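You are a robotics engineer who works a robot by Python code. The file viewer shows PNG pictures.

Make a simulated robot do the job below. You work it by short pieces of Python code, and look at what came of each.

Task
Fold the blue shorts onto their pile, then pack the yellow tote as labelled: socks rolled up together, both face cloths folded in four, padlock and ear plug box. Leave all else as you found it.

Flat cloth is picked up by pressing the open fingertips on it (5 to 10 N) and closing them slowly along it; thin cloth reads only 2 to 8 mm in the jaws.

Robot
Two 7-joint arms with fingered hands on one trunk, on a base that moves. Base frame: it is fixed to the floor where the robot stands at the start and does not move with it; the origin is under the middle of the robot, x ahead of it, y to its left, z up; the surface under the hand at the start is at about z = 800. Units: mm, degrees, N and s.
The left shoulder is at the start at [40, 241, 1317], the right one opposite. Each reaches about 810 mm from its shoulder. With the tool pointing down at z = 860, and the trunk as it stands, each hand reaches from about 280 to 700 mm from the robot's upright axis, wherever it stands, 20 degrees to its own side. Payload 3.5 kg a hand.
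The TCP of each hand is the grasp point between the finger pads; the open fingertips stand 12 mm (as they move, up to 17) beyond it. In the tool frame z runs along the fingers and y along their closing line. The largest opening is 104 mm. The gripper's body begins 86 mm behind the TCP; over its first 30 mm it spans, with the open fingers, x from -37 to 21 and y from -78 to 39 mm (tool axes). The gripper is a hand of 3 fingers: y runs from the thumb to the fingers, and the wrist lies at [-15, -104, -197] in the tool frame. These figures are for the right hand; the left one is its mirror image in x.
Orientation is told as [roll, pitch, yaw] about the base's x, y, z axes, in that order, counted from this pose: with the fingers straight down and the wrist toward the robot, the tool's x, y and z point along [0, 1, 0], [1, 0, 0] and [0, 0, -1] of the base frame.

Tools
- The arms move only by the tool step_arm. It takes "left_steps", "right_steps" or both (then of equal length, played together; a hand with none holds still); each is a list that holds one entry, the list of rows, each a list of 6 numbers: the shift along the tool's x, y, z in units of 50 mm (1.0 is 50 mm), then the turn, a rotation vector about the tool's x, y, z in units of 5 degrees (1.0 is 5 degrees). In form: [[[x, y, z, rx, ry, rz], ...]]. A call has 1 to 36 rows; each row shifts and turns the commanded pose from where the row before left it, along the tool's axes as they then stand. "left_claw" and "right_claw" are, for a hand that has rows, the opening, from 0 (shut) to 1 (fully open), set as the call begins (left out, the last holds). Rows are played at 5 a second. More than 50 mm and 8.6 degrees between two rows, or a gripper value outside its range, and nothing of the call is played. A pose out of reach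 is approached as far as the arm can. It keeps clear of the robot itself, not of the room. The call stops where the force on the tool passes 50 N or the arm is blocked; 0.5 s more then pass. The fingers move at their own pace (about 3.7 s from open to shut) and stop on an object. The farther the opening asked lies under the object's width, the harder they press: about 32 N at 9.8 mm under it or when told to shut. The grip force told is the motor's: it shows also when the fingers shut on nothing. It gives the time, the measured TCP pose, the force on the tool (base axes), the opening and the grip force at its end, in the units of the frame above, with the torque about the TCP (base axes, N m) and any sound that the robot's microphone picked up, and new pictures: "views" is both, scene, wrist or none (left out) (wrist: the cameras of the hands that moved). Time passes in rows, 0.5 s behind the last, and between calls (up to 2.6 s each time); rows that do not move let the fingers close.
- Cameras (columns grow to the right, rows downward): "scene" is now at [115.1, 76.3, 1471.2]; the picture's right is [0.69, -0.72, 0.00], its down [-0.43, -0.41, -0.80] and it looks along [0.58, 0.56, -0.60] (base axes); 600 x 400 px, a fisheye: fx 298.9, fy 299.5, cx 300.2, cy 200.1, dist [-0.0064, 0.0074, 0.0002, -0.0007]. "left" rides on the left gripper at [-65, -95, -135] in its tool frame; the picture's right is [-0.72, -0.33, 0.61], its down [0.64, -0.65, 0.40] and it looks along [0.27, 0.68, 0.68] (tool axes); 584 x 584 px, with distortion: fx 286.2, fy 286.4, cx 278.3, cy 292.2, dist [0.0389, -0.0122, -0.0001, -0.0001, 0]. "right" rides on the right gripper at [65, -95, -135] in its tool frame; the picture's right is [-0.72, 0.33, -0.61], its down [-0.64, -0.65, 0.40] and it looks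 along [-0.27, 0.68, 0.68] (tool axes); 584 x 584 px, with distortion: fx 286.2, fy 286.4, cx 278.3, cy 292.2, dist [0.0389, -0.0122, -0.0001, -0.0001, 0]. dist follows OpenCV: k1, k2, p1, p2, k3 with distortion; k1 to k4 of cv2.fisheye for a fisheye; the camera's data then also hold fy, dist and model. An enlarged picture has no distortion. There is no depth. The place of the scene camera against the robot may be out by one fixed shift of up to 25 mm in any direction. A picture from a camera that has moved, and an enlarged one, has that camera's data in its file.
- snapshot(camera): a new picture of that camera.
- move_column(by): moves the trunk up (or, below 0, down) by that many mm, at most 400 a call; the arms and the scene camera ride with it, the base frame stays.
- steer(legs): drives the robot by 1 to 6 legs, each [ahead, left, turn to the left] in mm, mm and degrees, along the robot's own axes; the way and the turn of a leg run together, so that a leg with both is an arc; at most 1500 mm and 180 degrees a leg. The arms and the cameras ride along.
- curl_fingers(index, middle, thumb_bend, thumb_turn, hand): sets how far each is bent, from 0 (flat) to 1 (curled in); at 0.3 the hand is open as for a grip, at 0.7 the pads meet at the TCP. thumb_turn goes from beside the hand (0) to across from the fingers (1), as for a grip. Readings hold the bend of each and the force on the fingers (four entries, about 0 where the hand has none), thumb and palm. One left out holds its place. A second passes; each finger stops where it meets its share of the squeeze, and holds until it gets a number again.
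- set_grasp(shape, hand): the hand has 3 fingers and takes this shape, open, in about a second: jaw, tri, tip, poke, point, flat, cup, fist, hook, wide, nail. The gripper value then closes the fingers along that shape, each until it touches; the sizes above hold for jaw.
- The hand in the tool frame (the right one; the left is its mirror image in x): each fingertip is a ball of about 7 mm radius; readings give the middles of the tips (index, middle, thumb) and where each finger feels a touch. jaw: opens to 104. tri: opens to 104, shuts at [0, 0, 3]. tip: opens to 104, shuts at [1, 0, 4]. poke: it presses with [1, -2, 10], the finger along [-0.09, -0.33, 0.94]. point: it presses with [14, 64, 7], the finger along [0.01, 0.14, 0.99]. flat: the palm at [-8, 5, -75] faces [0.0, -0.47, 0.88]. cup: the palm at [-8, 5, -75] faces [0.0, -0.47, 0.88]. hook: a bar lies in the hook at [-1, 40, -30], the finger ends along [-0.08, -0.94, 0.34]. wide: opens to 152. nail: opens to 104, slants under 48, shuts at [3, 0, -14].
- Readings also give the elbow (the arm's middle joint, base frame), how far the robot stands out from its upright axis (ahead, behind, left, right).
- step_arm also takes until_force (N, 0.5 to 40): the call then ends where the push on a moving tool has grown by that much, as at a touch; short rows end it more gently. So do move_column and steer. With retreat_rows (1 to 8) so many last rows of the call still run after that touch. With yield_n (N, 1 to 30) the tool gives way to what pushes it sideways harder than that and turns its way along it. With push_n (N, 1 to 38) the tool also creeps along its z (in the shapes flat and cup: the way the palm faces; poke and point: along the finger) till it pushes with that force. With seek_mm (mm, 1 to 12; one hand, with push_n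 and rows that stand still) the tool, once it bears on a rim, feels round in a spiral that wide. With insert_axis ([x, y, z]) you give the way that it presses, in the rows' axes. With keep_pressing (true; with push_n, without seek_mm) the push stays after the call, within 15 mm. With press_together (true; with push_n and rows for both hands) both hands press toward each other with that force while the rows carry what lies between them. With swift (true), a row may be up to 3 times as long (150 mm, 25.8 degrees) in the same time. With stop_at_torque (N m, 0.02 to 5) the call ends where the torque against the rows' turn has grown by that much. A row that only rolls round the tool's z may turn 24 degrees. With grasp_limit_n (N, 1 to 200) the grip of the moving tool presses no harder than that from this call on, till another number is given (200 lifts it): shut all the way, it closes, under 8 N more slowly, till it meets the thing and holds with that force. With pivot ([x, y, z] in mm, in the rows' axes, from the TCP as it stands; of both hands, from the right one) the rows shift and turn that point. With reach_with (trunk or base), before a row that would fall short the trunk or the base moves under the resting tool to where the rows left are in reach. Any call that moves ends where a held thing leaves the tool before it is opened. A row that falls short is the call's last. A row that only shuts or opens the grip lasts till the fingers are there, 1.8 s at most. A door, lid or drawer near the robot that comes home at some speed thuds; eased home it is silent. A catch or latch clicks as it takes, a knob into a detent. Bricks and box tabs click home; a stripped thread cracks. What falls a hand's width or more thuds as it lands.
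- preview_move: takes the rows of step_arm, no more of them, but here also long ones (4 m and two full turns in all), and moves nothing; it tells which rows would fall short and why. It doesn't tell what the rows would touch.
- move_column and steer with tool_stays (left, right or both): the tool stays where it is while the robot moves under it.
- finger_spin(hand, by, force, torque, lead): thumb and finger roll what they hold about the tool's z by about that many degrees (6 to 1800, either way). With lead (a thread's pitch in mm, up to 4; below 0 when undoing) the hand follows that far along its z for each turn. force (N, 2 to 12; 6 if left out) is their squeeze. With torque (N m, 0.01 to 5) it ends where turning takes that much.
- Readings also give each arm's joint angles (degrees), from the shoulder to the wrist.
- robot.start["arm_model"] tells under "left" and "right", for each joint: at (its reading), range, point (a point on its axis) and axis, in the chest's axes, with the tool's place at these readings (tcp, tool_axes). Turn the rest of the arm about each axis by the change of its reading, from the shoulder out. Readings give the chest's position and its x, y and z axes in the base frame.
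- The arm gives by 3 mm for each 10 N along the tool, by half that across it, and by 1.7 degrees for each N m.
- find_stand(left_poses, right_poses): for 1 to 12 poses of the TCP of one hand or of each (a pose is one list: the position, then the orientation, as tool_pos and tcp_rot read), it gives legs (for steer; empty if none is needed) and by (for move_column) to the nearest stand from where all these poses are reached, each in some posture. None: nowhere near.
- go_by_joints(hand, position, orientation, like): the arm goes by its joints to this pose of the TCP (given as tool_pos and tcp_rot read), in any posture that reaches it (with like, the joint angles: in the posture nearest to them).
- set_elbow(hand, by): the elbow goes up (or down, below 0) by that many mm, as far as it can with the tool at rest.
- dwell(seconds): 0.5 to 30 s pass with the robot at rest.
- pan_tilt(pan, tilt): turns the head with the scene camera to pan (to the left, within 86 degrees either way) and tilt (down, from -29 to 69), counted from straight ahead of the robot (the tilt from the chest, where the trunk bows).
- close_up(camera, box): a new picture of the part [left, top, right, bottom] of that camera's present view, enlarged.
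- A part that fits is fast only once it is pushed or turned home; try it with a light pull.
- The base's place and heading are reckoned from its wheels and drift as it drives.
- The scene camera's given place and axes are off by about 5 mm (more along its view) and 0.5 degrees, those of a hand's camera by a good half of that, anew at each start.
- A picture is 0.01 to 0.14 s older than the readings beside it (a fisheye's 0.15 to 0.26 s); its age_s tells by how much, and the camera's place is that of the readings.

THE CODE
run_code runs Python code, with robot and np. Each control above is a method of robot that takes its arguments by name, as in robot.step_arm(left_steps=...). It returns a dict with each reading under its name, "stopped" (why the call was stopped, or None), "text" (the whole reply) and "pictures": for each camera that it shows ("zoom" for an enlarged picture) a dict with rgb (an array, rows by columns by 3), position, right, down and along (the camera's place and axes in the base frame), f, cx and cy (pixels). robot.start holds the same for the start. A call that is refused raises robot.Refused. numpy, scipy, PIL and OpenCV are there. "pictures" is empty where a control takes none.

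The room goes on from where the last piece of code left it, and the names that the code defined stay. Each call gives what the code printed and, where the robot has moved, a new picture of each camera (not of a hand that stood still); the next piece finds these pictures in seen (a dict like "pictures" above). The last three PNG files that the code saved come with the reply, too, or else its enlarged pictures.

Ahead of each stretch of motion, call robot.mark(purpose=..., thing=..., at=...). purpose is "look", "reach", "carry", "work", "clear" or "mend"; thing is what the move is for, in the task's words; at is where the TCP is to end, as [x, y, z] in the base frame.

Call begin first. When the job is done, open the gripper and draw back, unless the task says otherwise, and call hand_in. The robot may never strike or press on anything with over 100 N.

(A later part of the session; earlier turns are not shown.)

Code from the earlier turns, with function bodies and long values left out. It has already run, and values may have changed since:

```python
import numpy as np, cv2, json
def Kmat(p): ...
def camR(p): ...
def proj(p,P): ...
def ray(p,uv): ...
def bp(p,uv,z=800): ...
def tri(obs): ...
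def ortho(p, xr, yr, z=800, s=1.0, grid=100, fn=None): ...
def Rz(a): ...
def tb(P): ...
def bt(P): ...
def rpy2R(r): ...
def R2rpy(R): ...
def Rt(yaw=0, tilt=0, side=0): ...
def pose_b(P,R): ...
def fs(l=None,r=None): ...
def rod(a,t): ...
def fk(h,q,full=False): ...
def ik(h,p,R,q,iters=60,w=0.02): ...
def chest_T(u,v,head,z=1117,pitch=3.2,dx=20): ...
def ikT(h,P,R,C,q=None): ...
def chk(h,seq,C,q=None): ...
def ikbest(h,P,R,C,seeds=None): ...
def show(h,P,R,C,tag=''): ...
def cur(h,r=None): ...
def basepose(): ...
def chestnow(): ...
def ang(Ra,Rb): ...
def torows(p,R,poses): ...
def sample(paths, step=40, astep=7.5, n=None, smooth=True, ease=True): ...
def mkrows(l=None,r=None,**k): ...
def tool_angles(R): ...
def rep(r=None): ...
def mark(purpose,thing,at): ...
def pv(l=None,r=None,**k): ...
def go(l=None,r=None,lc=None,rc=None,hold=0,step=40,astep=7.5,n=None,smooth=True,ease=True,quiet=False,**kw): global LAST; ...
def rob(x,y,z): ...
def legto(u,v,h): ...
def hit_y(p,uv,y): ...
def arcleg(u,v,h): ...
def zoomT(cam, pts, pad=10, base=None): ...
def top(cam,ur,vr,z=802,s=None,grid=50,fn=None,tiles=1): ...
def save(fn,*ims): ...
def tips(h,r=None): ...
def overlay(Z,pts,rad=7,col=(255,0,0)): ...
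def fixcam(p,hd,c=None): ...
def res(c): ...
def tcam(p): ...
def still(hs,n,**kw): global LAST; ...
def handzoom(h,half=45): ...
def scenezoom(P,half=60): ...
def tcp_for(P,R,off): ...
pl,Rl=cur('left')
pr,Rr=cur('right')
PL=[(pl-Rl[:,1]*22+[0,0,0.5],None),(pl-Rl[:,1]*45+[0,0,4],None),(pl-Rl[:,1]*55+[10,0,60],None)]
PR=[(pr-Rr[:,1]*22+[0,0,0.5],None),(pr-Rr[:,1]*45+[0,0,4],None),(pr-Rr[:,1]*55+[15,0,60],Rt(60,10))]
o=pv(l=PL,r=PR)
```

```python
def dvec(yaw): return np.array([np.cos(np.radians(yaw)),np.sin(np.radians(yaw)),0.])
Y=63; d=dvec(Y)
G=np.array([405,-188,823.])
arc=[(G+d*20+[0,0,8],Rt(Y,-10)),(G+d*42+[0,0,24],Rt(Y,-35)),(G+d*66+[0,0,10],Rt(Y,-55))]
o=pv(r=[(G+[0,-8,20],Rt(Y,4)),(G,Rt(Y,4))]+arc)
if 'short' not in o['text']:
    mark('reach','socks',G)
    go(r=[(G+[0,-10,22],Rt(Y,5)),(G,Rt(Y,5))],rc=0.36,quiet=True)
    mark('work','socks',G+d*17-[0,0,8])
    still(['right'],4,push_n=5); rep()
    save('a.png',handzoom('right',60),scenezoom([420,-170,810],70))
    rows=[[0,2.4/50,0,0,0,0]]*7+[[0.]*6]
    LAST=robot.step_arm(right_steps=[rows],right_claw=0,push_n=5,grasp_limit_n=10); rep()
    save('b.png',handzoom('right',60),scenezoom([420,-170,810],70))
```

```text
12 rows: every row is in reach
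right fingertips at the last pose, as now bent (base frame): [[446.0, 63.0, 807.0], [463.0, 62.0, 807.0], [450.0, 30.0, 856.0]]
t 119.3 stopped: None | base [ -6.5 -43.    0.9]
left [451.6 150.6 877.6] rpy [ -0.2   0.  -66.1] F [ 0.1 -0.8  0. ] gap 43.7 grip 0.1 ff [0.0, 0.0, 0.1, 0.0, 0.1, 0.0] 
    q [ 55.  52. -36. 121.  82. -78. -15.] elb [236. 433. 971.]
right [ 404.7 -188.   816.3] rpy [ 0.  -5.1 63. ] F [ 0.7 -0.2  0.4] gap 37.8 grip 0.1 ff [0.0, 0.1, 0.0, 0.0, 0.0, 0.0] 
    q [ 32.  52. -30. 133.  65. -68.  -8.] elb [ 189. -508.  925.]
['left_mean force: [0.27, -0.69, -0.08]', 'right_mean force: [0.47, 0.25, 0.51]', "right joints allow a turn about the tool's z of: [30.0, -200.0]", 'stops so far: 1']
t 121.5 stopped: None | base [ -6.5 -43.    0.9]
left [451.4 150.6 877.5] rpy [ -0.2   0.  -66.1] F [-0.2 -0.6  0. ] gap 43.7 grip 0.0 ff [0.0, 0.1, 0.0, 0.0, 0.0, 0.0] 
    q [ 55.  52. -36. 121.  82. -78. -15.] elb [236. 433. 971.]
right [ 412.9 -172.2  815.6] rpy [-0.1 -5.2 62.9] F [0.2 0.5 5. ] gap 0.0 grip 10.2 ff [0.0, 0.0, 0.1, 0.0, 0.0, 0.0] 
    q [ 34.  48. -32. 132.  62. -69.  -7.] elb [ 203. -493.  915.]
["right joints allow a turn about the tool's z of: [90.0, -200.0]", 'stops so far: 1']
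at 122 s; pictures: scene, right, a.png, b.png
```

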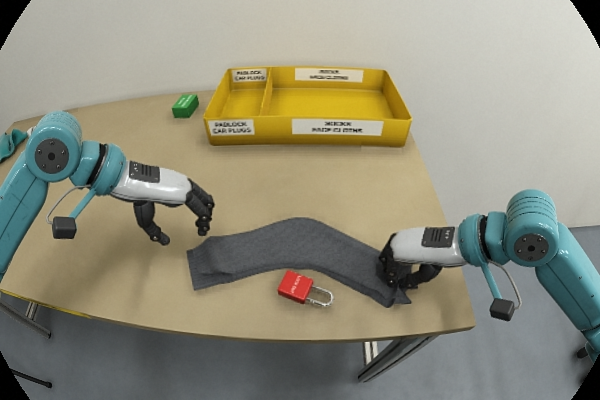

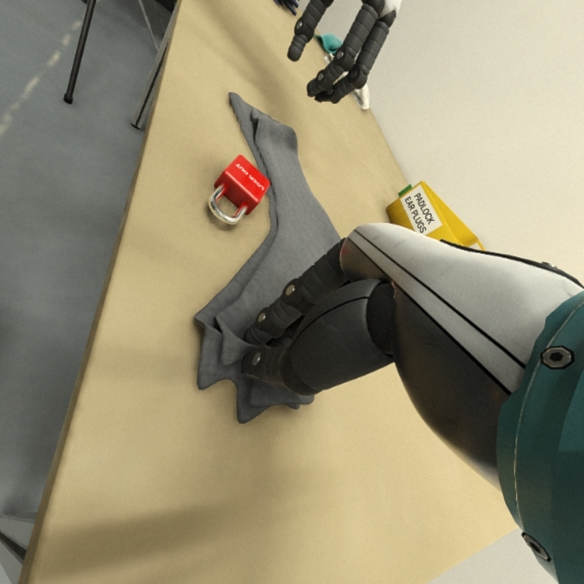

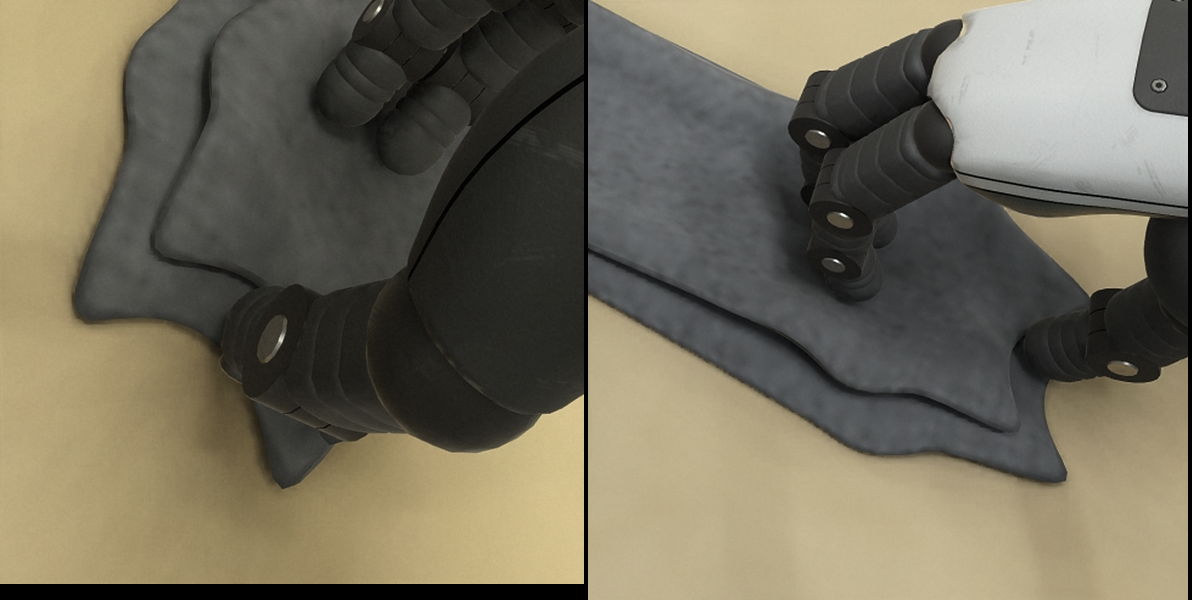

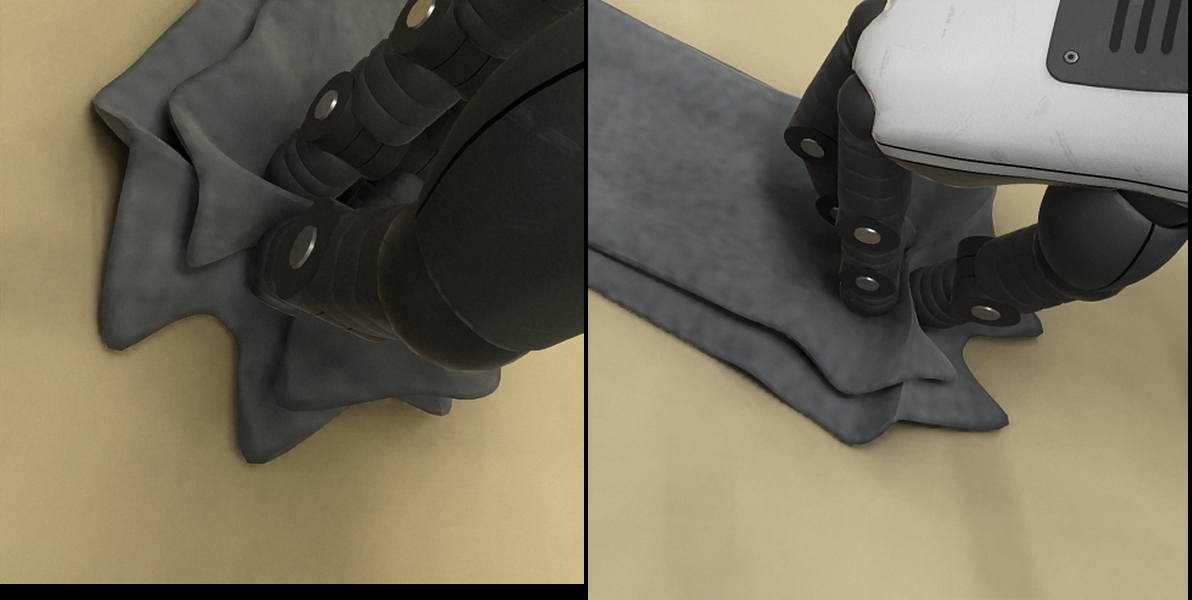

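```python
p,R=cur('right'); P_1=p.copy()
mark('work','socks',p+d*55+[0,0,10])
go(r=[(p+d*3+[0,0,18],Rt(Y,0)),(p+d*18+[0,0,38],Rt(Y,-22))],step=10,astep=5)
save('b.png',handzoom('right',70),scenezoom([420,-170,820],70),zoomT('left',[[380,-230,800],[470,-120,860]])['rgb'])
```

```text
t 123.9 stopped: None | base [ -6.5 -43.    0.9]
left [451.7 150.4 877.6] rpy [ -0.2   0.  -66.1] F [ 0.1 -0.7  0.3] gap 43.7 grip 0.0 ff [0.0, 0.1, 0.0, 0.1, 0.1, 0.0] 
    q [ 55.  52. -36. 121.  82. -78. -15.] elb [237. 433. 971.]
right [ 420.9 -156.2  851.5] rpy [-0.2 22.3 62.8] F [-0.6  1.6 -0.9] gap 0.0 grip 10.2 ff [0.1, 0.1, 0.1, 0.0, 0.0, 0.1] 
    q [  65.   32.  -52.  120.   66. -103.    9.] elb [ 325. -414.  953.]
["right joints allow a turn about the tool's z of: [170.0, -180.0]", 'stops so far: 1']
at 124 s; pictures: scene, right, b.png
```

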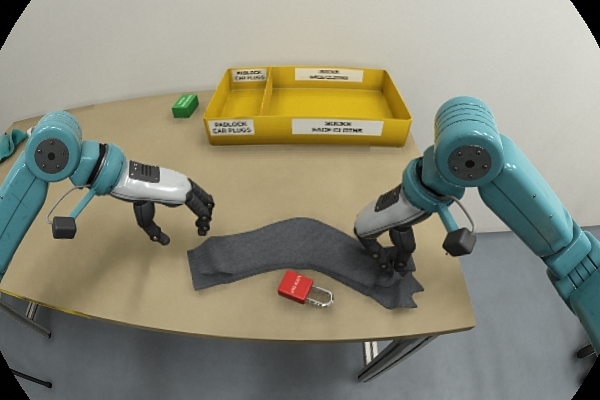

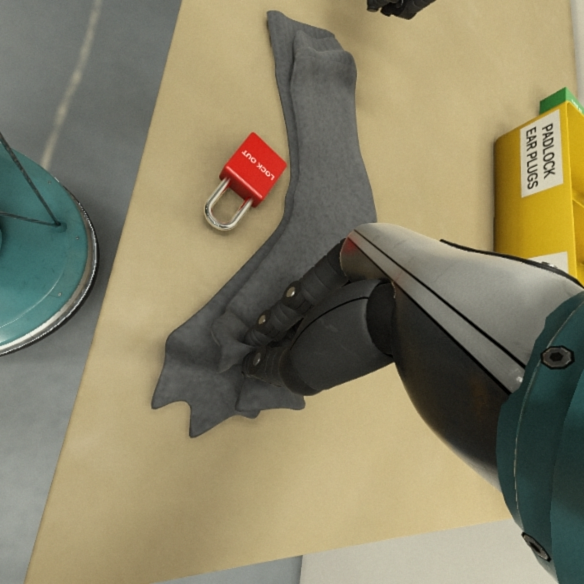

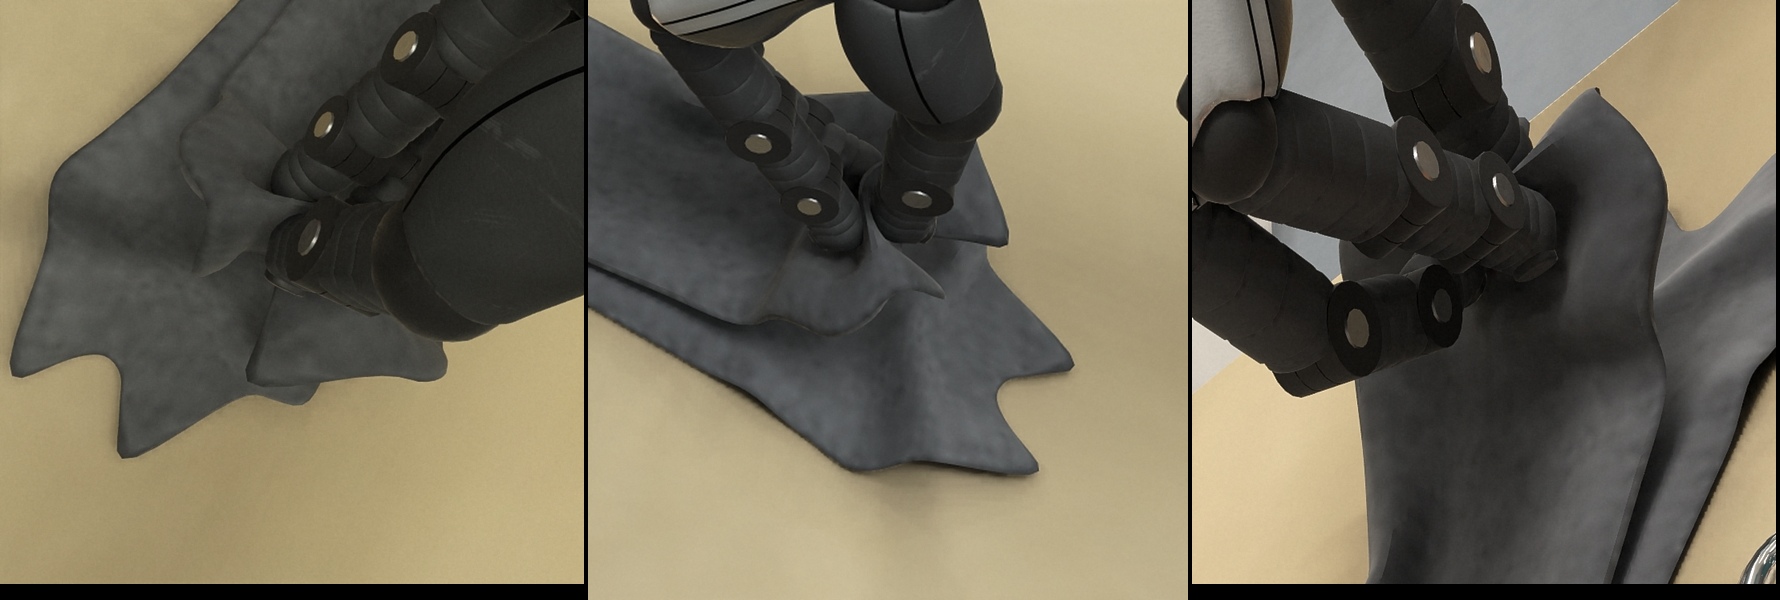

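```python
E=P_1+d*44+[0,0,11]; Re=Rt(Y,-48)
go(r=[(P_1+d*34+[0,0,28],Rt(Y,-38)),(E,Re)],step=10,astep=5,quiet=True)
go(r=[(E-Re[:,1]*10,None)],n=4,ease=False,rc=0.22,quiet=True)
p,R=cur('right')
mark('reach','socks',[410,-180,860])
go(r=[(p-Re[:,2]*22+[0,0,4],None),(p+[0,0,50]+d*5,Rt(Y,-25)),(np.array([408,-182,868.]),Rt(Y,5))],rc=0.68,step=20)
save('a.png',top('scene',(320,620),(-300,200),s=2.4,z=805,tiles=2))
save('b.png',handzoom('right',90),scenezoom([420,-170,820],70))
```

```text
t 129.4 stopped: None | base [ -6.5 -43.    1. ]
left [451.9 150.7 877.1] rpy [ -0.2   0.  -66.1] F [ 0.  -0.4 -0.5] gap 43.7 grip 0.0 ff [0.0, 0.0, 0.1, 0.1, 0.0, 0.0] 
    q [ 55.  52. -36. 121.  82. -78. -15.] elb [236. 433. 971.]
right [ 407.6 -182.4  869. ] rpy [-0.1 -4.9 63.1] F [ 1.   0.3 -0.1] gap 69.3 grip 0.0 ff [0.1, 0.0, 0.0, 0.1, 0.0, 0.0] 
    q [ 72.  66. -67. 136.  75. -53.   5.] elb [ 233. -543. 1039.]
["right joints allow a turn about the tool's z of: [20.0, -200.0]", 'stops so far: 1']
at 129 s; pictures: scene, right, a.png, b.png
```

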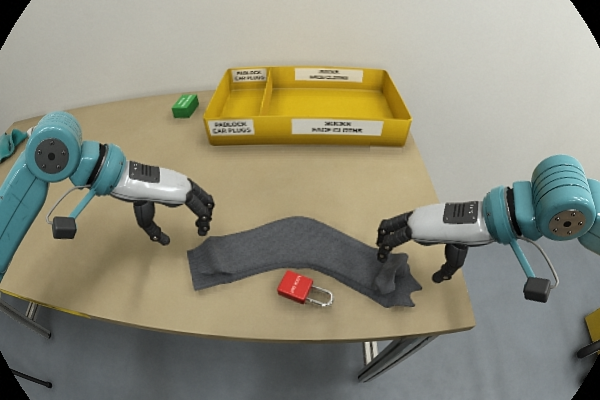

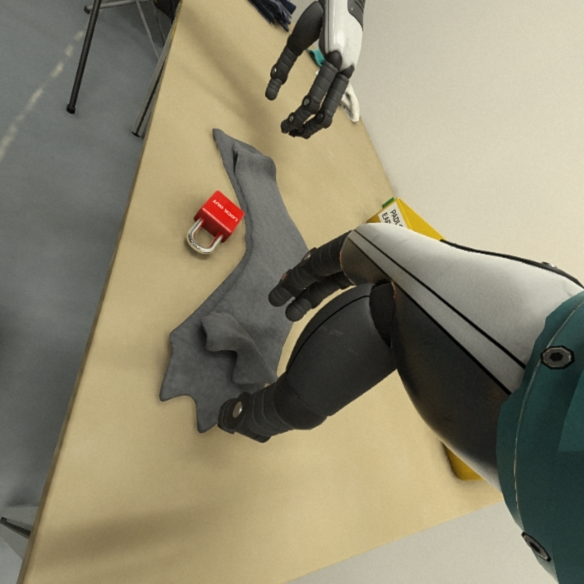

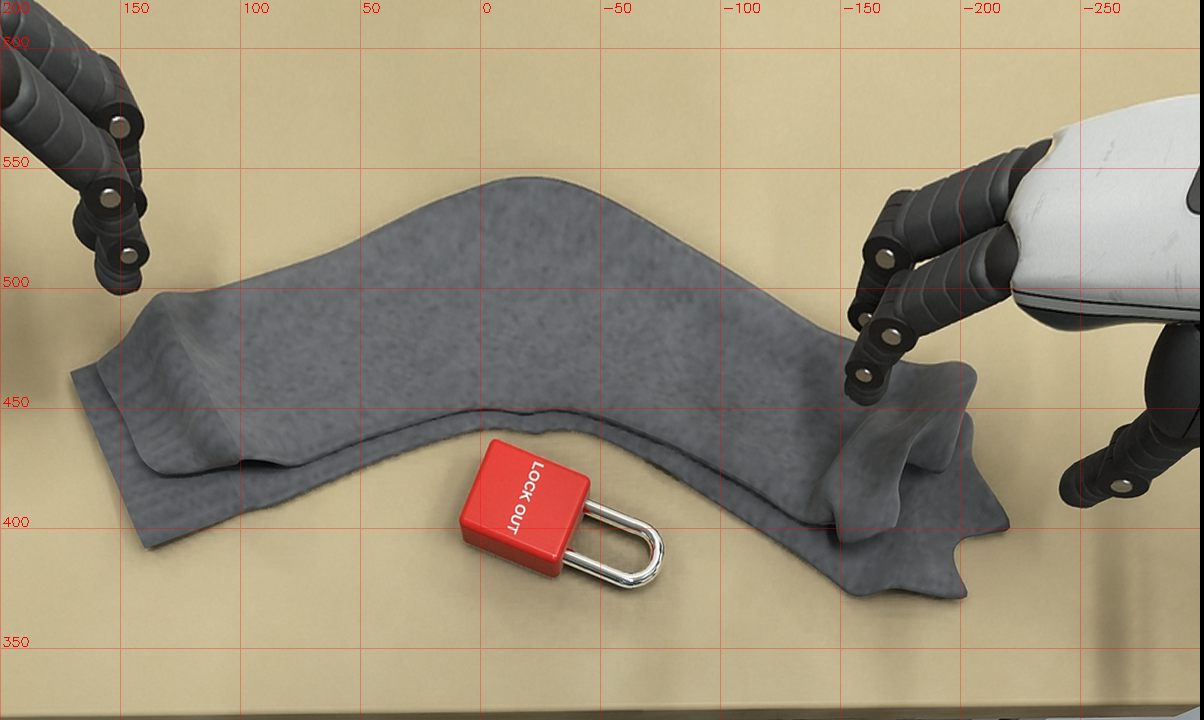

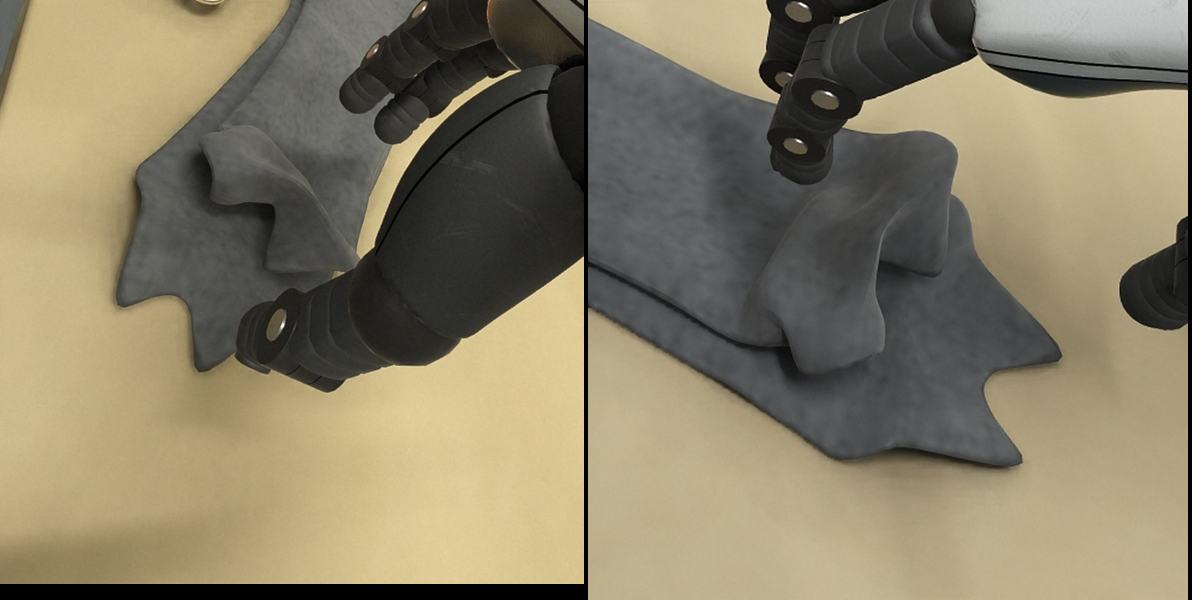

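```python
N0=np.array([392,-198,0.])   # notch of the lower toe
def S_(s,z): return N0+d*s+[0,0,z]
mark('reach','socks',S_(24,822))
go(r=[(S_(23,840),Rt(Y,2)),(S_(24,821),Rt(Y,2))],rc=0.28,step=12,quiet=True)
mark('work','socks',S_(92,828))
still(['right'],7,push_n=6); rep()
save('a.png',handzoom('right',60),scenezoom([420,-170,810],70))
rows=[[0,2.4/50,0,0,0,0]]*5+[[0.]*6]*2
LAST=robot.step_arm(right_steps=[rows],right_claw=0,push_n=6,grasp_limit_n=12); rep()
b1=handzoom('right',60)
go(r=[(S_(38,830),Rt(Y,0)),(S_(56,853),Rt(Y,-12))],step=10,astep=5)
save('b.png',b1,handzoom('right',70),scenezoom([420,-170,820],70))
```

```text
t 132.8 stopped: None | base [ -6.5 -43.    0.9]
left [451.6 150.4 877.3] rpy [ -0.2   0.  -66.1] F [-0.2 -0.7 -0.3] gap 43.7 grip 0.1 ff [0.1, 0.0, 0.1, 0.1, 0.0, 0.0] 
    q [ 55.  52. -36. 121.  82. -78. -15.] elb [236. 433. 971.]
right [ 403.7 -175.2  814.4] rpy [-0.  -2.  62.9] F [ 1.  -0.5  4.9] gap 31.0 grip 0.0 ff [0.0, 0.0, 0.0, 0.0, 0.0, 0.0] 
    q [ 68.  62. -73. 133.  64. -52.   8.] elb [ 242. -531. 1016.]
['left_mean force: [0.05, -0.3, -0.26]', 'right_mean force: [0.55, 0.33, 3.57]', "right joints allow a turn about the tool's z of: [40.0, -200.0]", 'stops so far: 1']
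t 134.8 stopped: None | base [ -6.5 -43.    0.9]
left [451.4 150.6 877.2] rpy [ -0.2   0.  -66.1] F [-0.3 -0.2 -0.5] gap 43.7 grip 0.0 ff [0.0, 0.0, 0.0, 0.1, 0.0, 0.0] 
    q [ 55.  52. -36. 121.  82. -78. -15.] elb [236. 433. 971.]
right [ 409.1 -164.2  815.6] rpy [-0.1 -2.  62.9] F [0.3 1.6 5. ] gap 0.0 grip 11.3 ff [0.0, 0.0, 0.0, 0.1, 0.0, 0.0] 
    q [ 69.  60. -73. 132.  64. -53.   9.] elb [ 253. -524. 1011.]
['left_mean force: [0.06, -0.31, -0.21]', 'right_mean force: [-0.03, 1.44, 7.11]', "right joints allow a turn about the tool's z of: [80.0, -200.0]", 'stops so far: 1']
t 136.6 stopped: None | base [ -6.5 -43.    0.9]
left [451.8 150.4 877.4] rpy [ -0.1   0.  -66.1] F [-0.  -0.3 -0.3] gap 43.7 grip 0.2 ff [0.1, 0.0, 0.0, 0.0, 0.0, 0.0] 
    q [ 55.  52. -36. 121.  82. -78. -15.] elb [237. 433. 971.]
right [ 417.1 -149.5  849.7] rpy [-0.1 12.1 63. ] F [-0.1  1.2 -1. ] gap 0.0 grip 11.9 ff [0.0, 0.0, 0.1, 0.0, 0.1, 0.0] 
    q [ 81.  46. -73. 126.  72. -75.  15.] elb [ 317. -474. 1025.]
["right joints allow a turn about the tool's z of: [140.0, -190.0]", 'stops so far: 1']
at 137 s; pictures: scene, right, a.png, b.png
```

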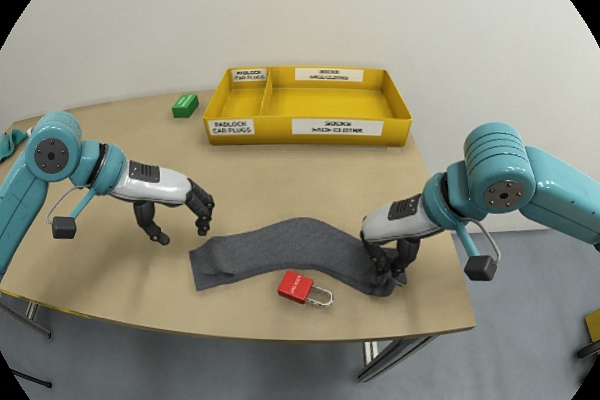

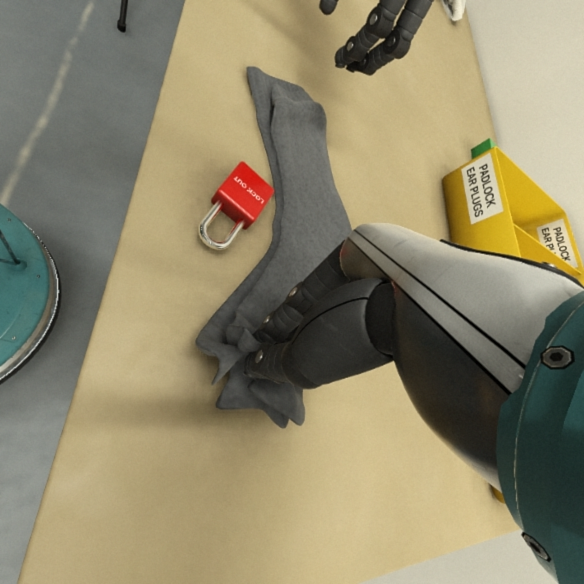

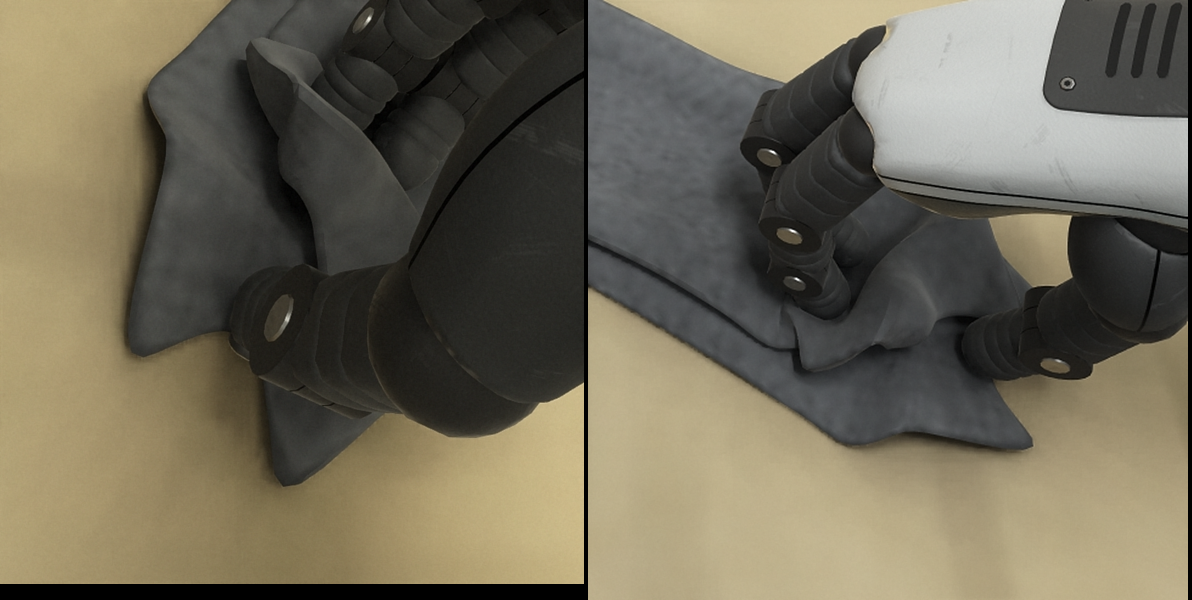

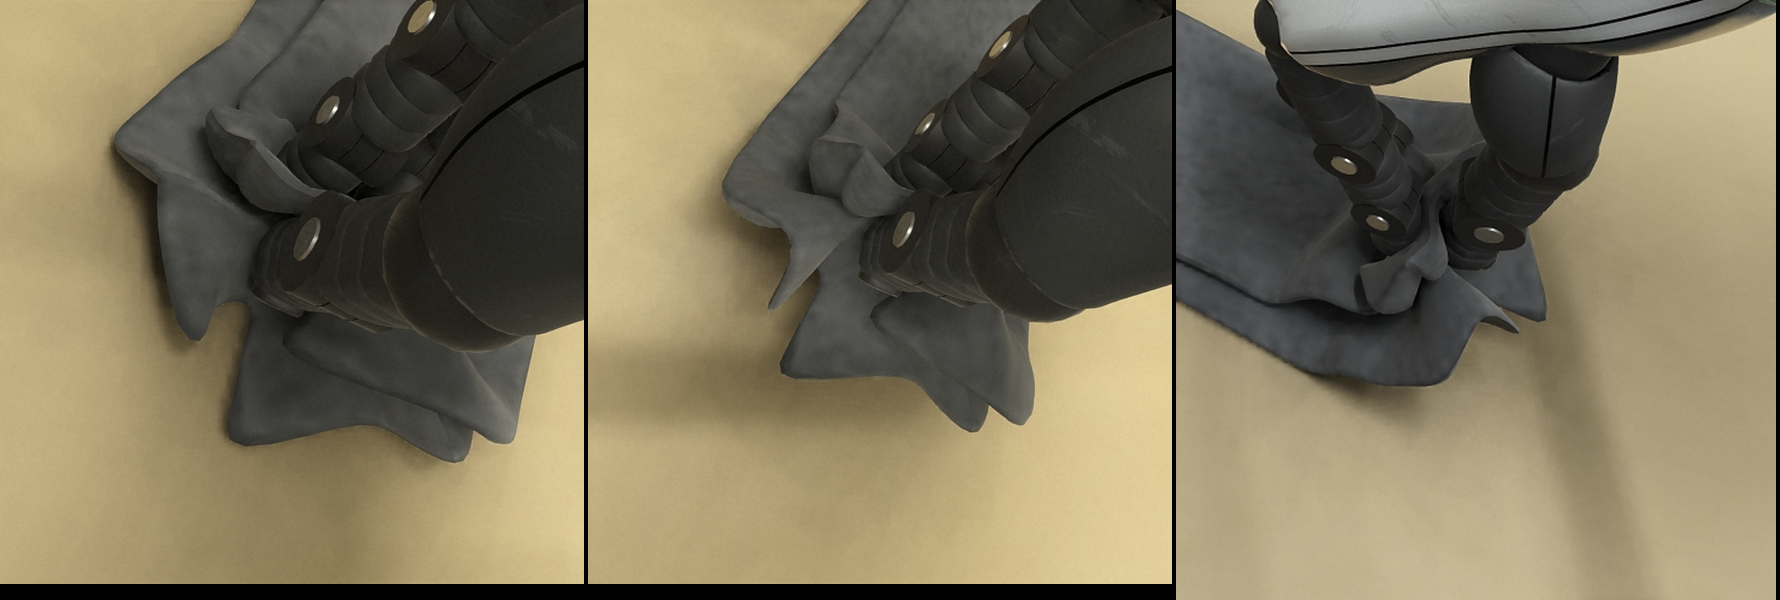

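```python
go(r=[(S_(82,856),Rt(Y,-22)),(S_(102,842),Rt(Y,-32)),(S_(108,830),Rt(Y,-35))],step=10,astep=5)
save('b.png',handzoom('right',80),scenezoom([430,-140,820],80),zoomT('left',[[380,-200,800],[490,-70,860]])['rgb'])
```

```text
t 138.7 stopped: None | base [ -6.5 -43.    0.9]
left [451.7 150.3 877.4] rpy [ -0.2   0.  -66.1] F [-0.2 -0.3 -0.3] gap 43.7 grip 0.1 ff [0.1, 0.0, 0.1, 0.1, 0.0, 0.1] 
    q [ 55.  52. -36. 121.  82. -78. -15.] elb [237. 433. 971.]
right [ 440.8 -101.6  829.4] rpy [ 0.1 35.  62.9] F [-1.   2.4 -0.5] gap 0.0 grip 12.1 ff [0.0, 0.0, 0.0, 0.0, 0.1, 0.0] 
    q [ 88.  20. -82.  99.  76. -93.  16.] elb [ 384. -350. 1032.]
["right joints allow a turn about the tool's z of: [120.0, -90.0]", 'stops so far: 1']
at 139 s; pictures: scene, right, b.png
```

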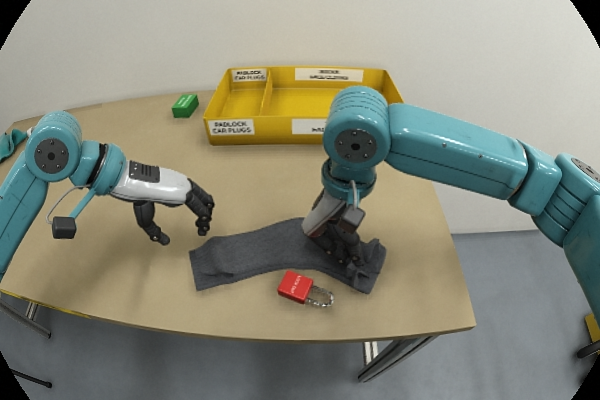

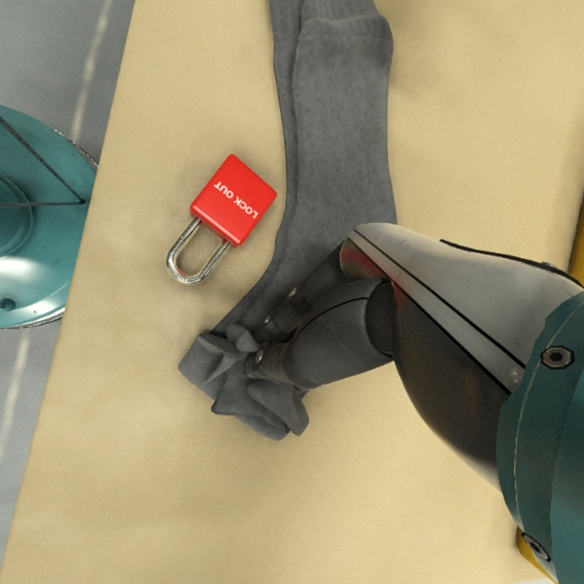

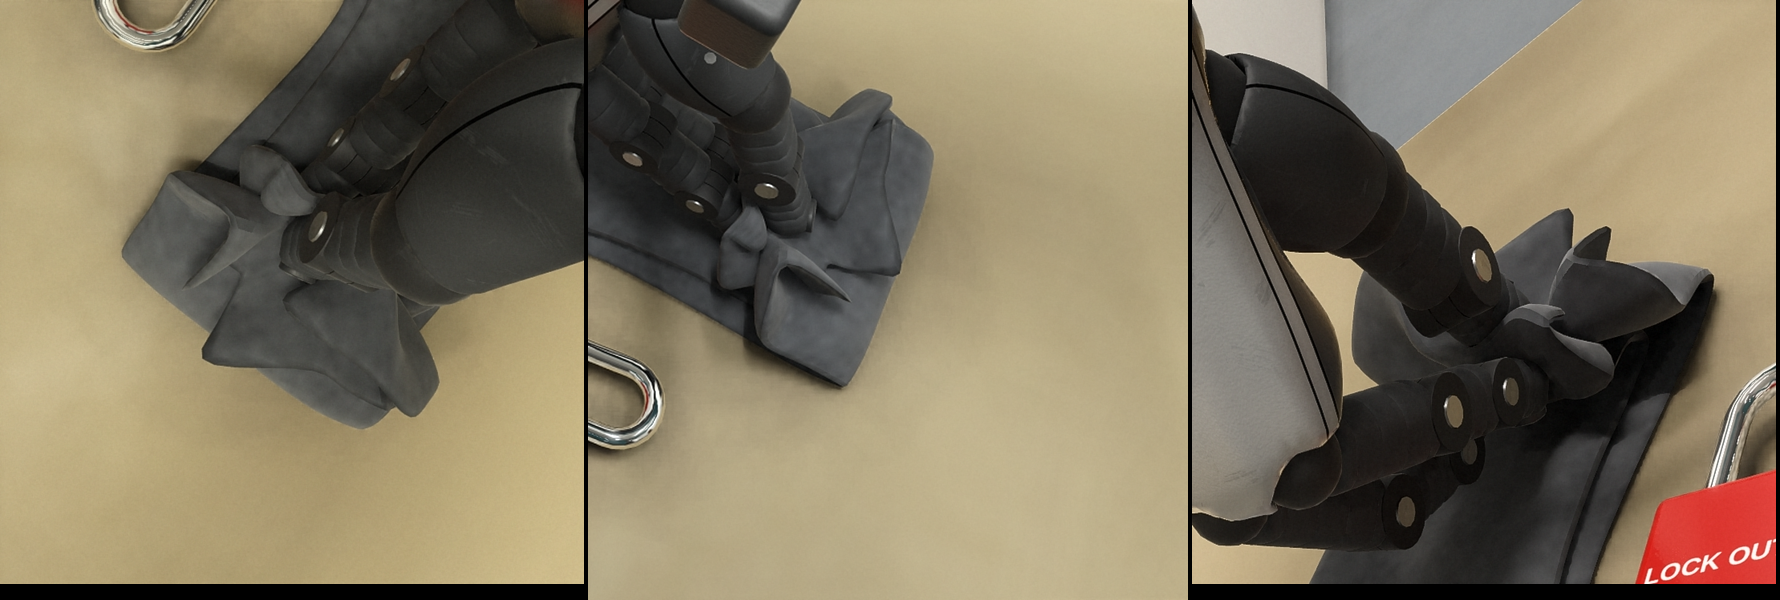

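```python
go(r=[(S_(104,831),Rt(Y,-22))],n=4,ease=False,rc=0.22,quiet=True)
mark('work','socks',S_(165,835))
go(r=[(S_(135,828),Rt(Y,-14)),(S_(160,828),Rt(Y,-10)),(S_(168,850),Rt(Y,-5)),(S_(140,885),Rt(Y,10)),(S_(75,885),Rt(Y,20))],step=15)
save('a.png',top('scene',(320,620),(-300,200),s=2.4,z=808,tiles=2))
save('b.png',handzoom('right',90),scenezoom([430,-120,820],80),zoomT('left',[[380,-200,800],[490,-50,840]])['rgb'])
```

```text
t 143.9 stopped: None | base [ -6.5 -43.    1. ]
left [451.9 150.6 877.1] rpy [ -0.2   0.  -66.1] F [-0.5 -0.6 -0.5] gap 43.7 grip 0.1 ff [0.0, 0.0, 0.0, 0.1, 0.0, 0.0] 
    q [ 54.  52. -36. 121.  82. -78. -15.] elb [236. 433. 972.]
right [ 426.5 -131.8  884.7] rpy [  0.1 -20.3  63. ] F [1.  0.  0.4] gap 23.4 grip 0.0 ff [0.1, 0.0, 0.1, 0.0, 0.1, 0.0] 
    q [ 64.  63. -63. 135.  66. -39.   8.] elb [ 235. -535. 1014.]
["right joints allow a turn about the tool's z of: [20.0, -210.0]", 'stops so far: 1']
at 144 s; pictures: scene, right, a.png, b.png
```

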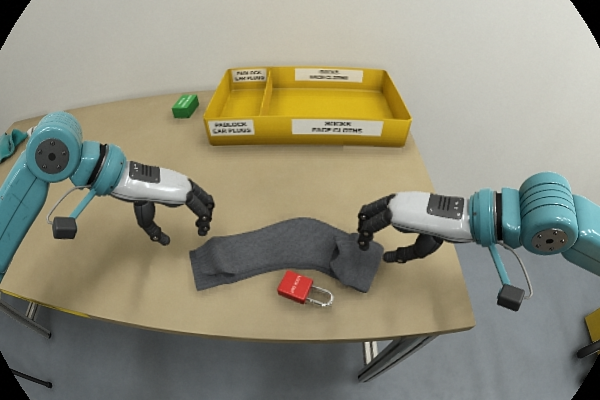

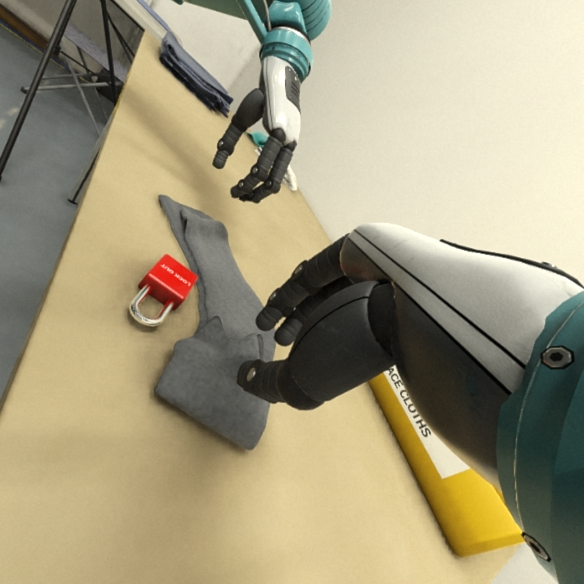

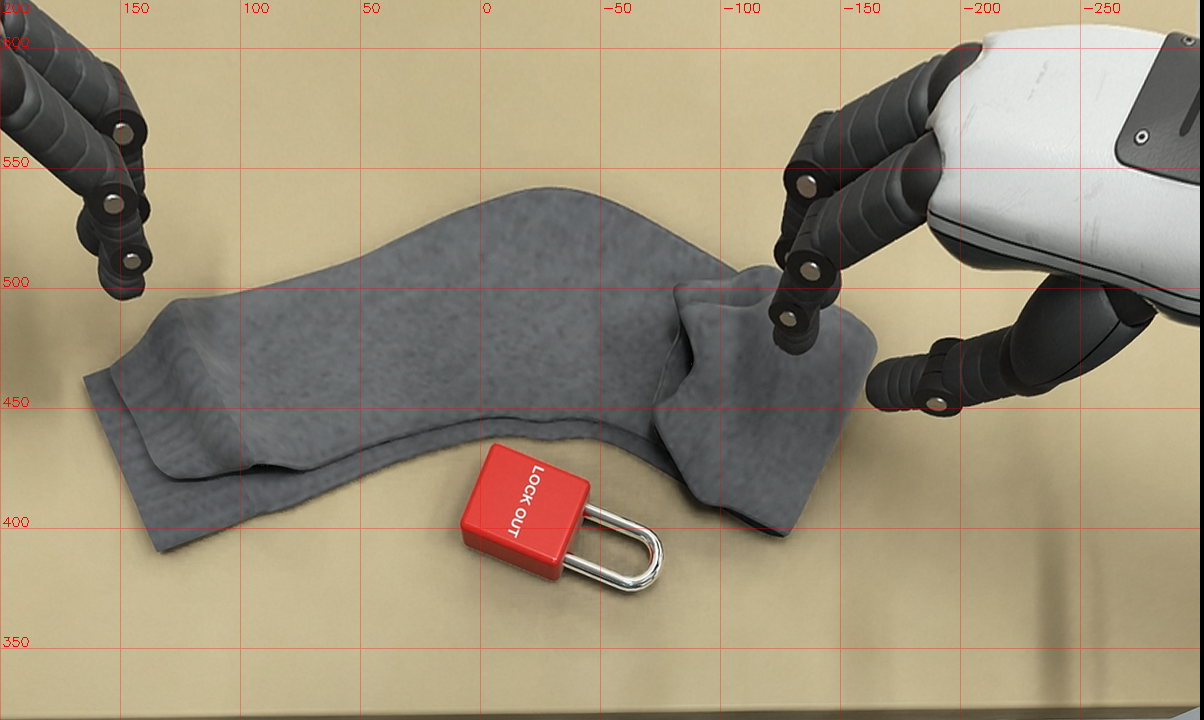

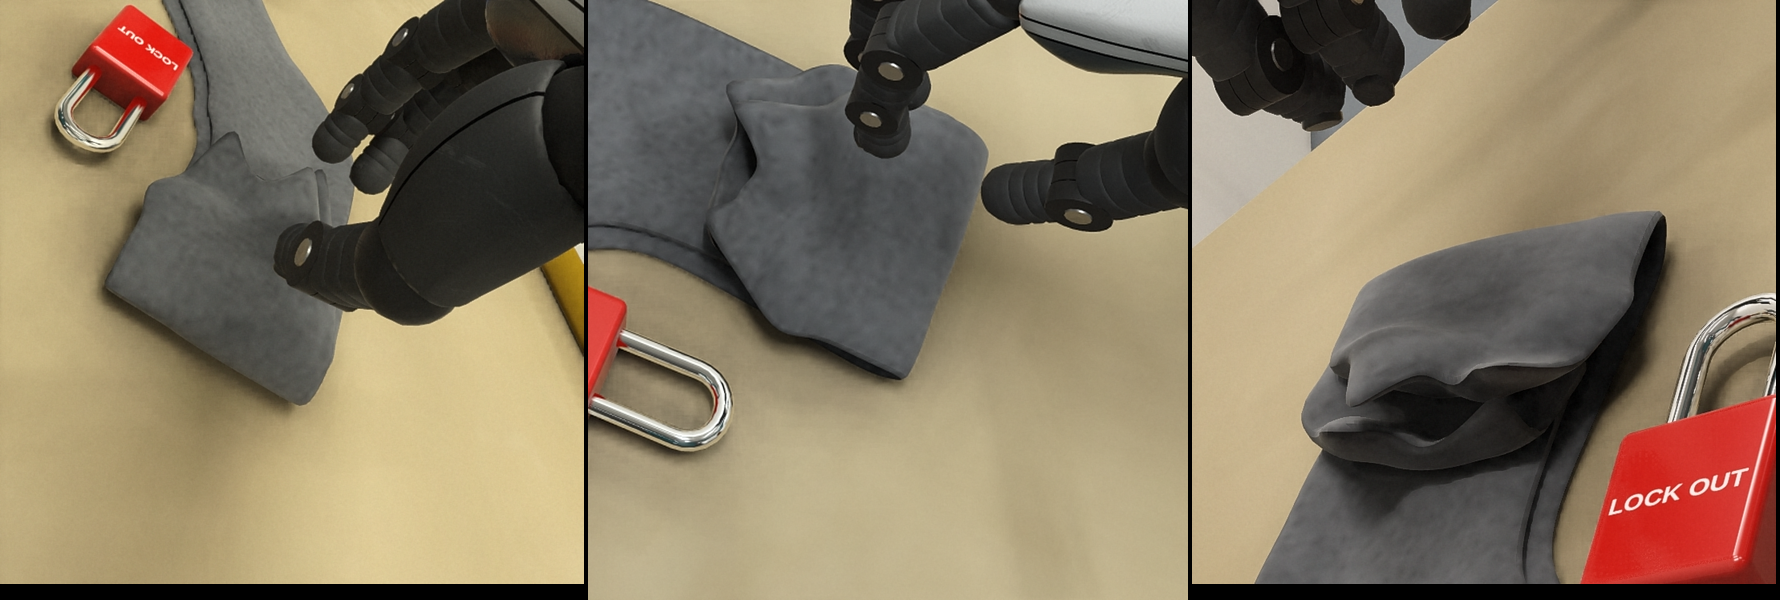

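```python
def roll_grip(E,Y,Lf,T,ztip=808.5,back=11,push=3,lim=8,pre=None):
    # thumb tip on the table 'back' behind the rear edge E, fingers Lf ahead of the edge
    global LAST
    d=dvec(Y); R=Rt(Y,T); L=(Lf+back)/np.cos(np.radians(T)); gap=L-14
    G=np.array([E[0],E[1],ztip])-d*back+R[:,1]*L/2-R[:,2]*3
    mark('reach','socks',G)
    W=(pre or [])+[(G+[0,0,26]-d*4,R),(G+[0,0,4],R)]
    o=pv(r=W)
    if 'short' in o['text']: return None
    go(r=W,rc=gap/104,step=20,quiet=True)
    mark('work','socks',G+d*(L/2-10))
    still(['right'],4,push_n=push)
    a=handzoom('right',70)
    n=int(np.ceil((gap-8)/5.6)); s=R.T@d*((gap-8)/2/n)/50
    LAST=robot.step_arm(right_steps=[[list(map(float,s))+[0,0,0]]*n+[[0.]*6]],right_claw=0,push_n=push,grasp_limit_n=lim); rep()
    p,_=cur('right')
    save('a.png',a,handzoom('right',70))
    save('b.png',scenezoom(p,70),zoomT('left',[p+[-60,-30,-15],p+[60,30,40]])['rgb'])
    return p
Y=65; d=dvec(Y)
P_2=roll_grip([437,-148],Y,46,11)
```

```text
3 rows: every row is in reach
right fingertips at the last pose, as now bent (base frame): [[455.0, 69.0, 821.0], [472.0, 69.0, 821.0], [460.0, 32.0, 814.0]]
t 148.3 stopped: None | base [ -6.5 -43.    1. ]
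left [451.5 150.6 877.3] rpy [ -0.2   0.  -66.1] F [-0.2 -0.2 -0.3] gap 43.7 grip 0.0 ff [0.0, 0.1, 0.0, 0.0, 0.1, 0.0] 
    q [ 55.  52. -36. 121.  82. -78. -15.] elb [237. 433. 971.]
right [ 451.6 -115.2  820.1] rpy [  0.2 -11.1  65. ] F [ 0.6 -0.3  3.7] gap 0.0 grip 8.4 ff [0.0, 0.0, 0.0, 0.0, 0.1, 0.1] 
    q [ 67.  52. -70. 123.  64. -46.   3.] elb [ 275. -496.  987.]
["right joints allow a turn about the tool's z of: [90.0, -190.0]", 'stops so far: 1']
at 148 s; pictures: scene, right, a.png, b.png
```

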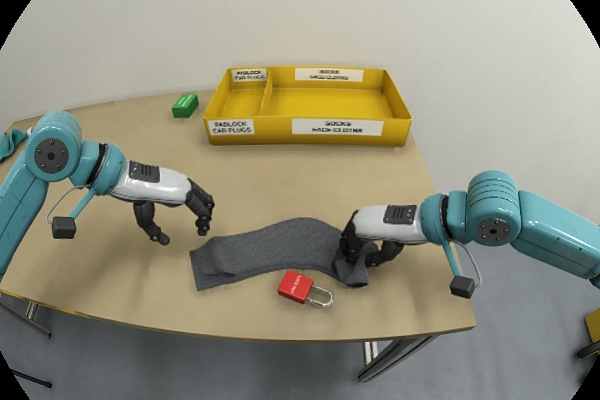

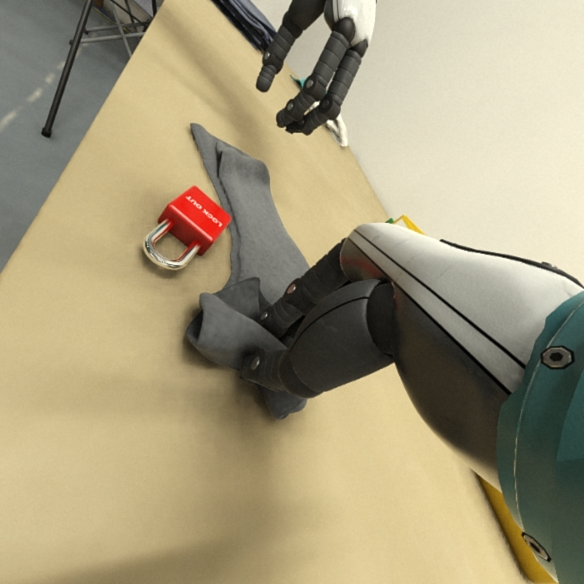

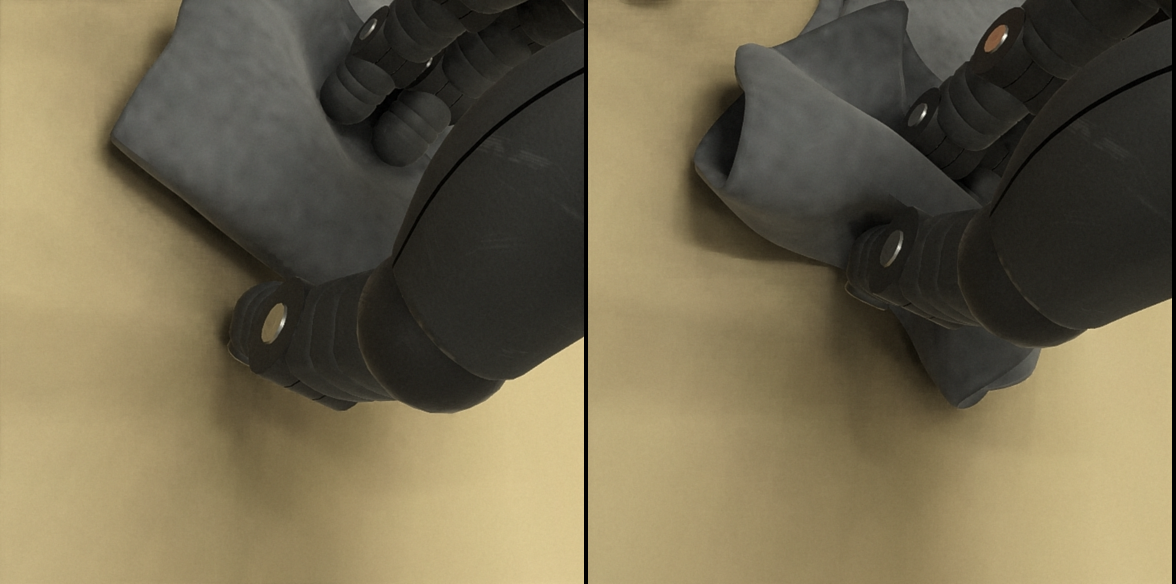

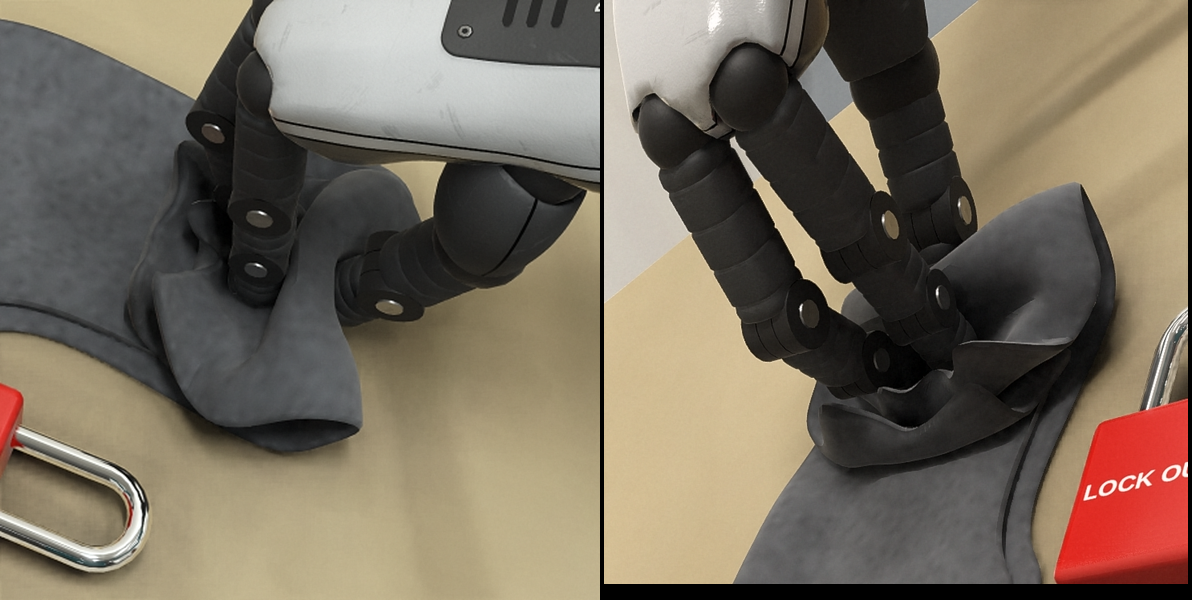

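```python
mark('work','socks',P_2+d*45+[0,0,18])
go(r=[(P_2+d*2+[0,0,22],Rt(Y,0)),(P_2+d*14+[0,0,43],Rt(Y,-22)),(P_2+d*34+[0,0,37],Rt(Y,-42)),(P_2+d*44+[0,0,19],Rt(Y,-52))],step=10,astep=5)
p,_=cur('right')
save('b.png',handzoom('right',80),scenezoom(p,70),zoomT('left',[p+[-60,-40,-30],p+[60,30,30]])['rgb'])
```

```text
t 151.9 stopped: None | base [ -6.5 -43.    0.9]
left [451.7 150.2 877.4] rpy [ -0.1   0.  -66.1] F [-0.3 -0.5  0.3] gap 43.7 grip 0.0 ff [0.0, 0.0, 0.0, 0.1, 0.0, 0.1] 
    q [ 55.  52. -36. 121.  82. -78. -15.] elb [237. 433. 971.]
right [469.4 -76.3 837.3] rpy [-0.2 51.9 64.8] F [-1.4  3.2 -0.9] gap 0.0 grip 8.0 ff [0.1, 0.0, 0.0, 0.1, 0.0, 0.1] 
    q [  92.    1.  -86.   69.   80. -104.    4.] elb [ 395. -250. 1049.]
["right joints allow a turn about the tool's z of: [70.0, -40.0]", 'stops so far: 1']
at 152 s; pictures: scene, right, b.png
```

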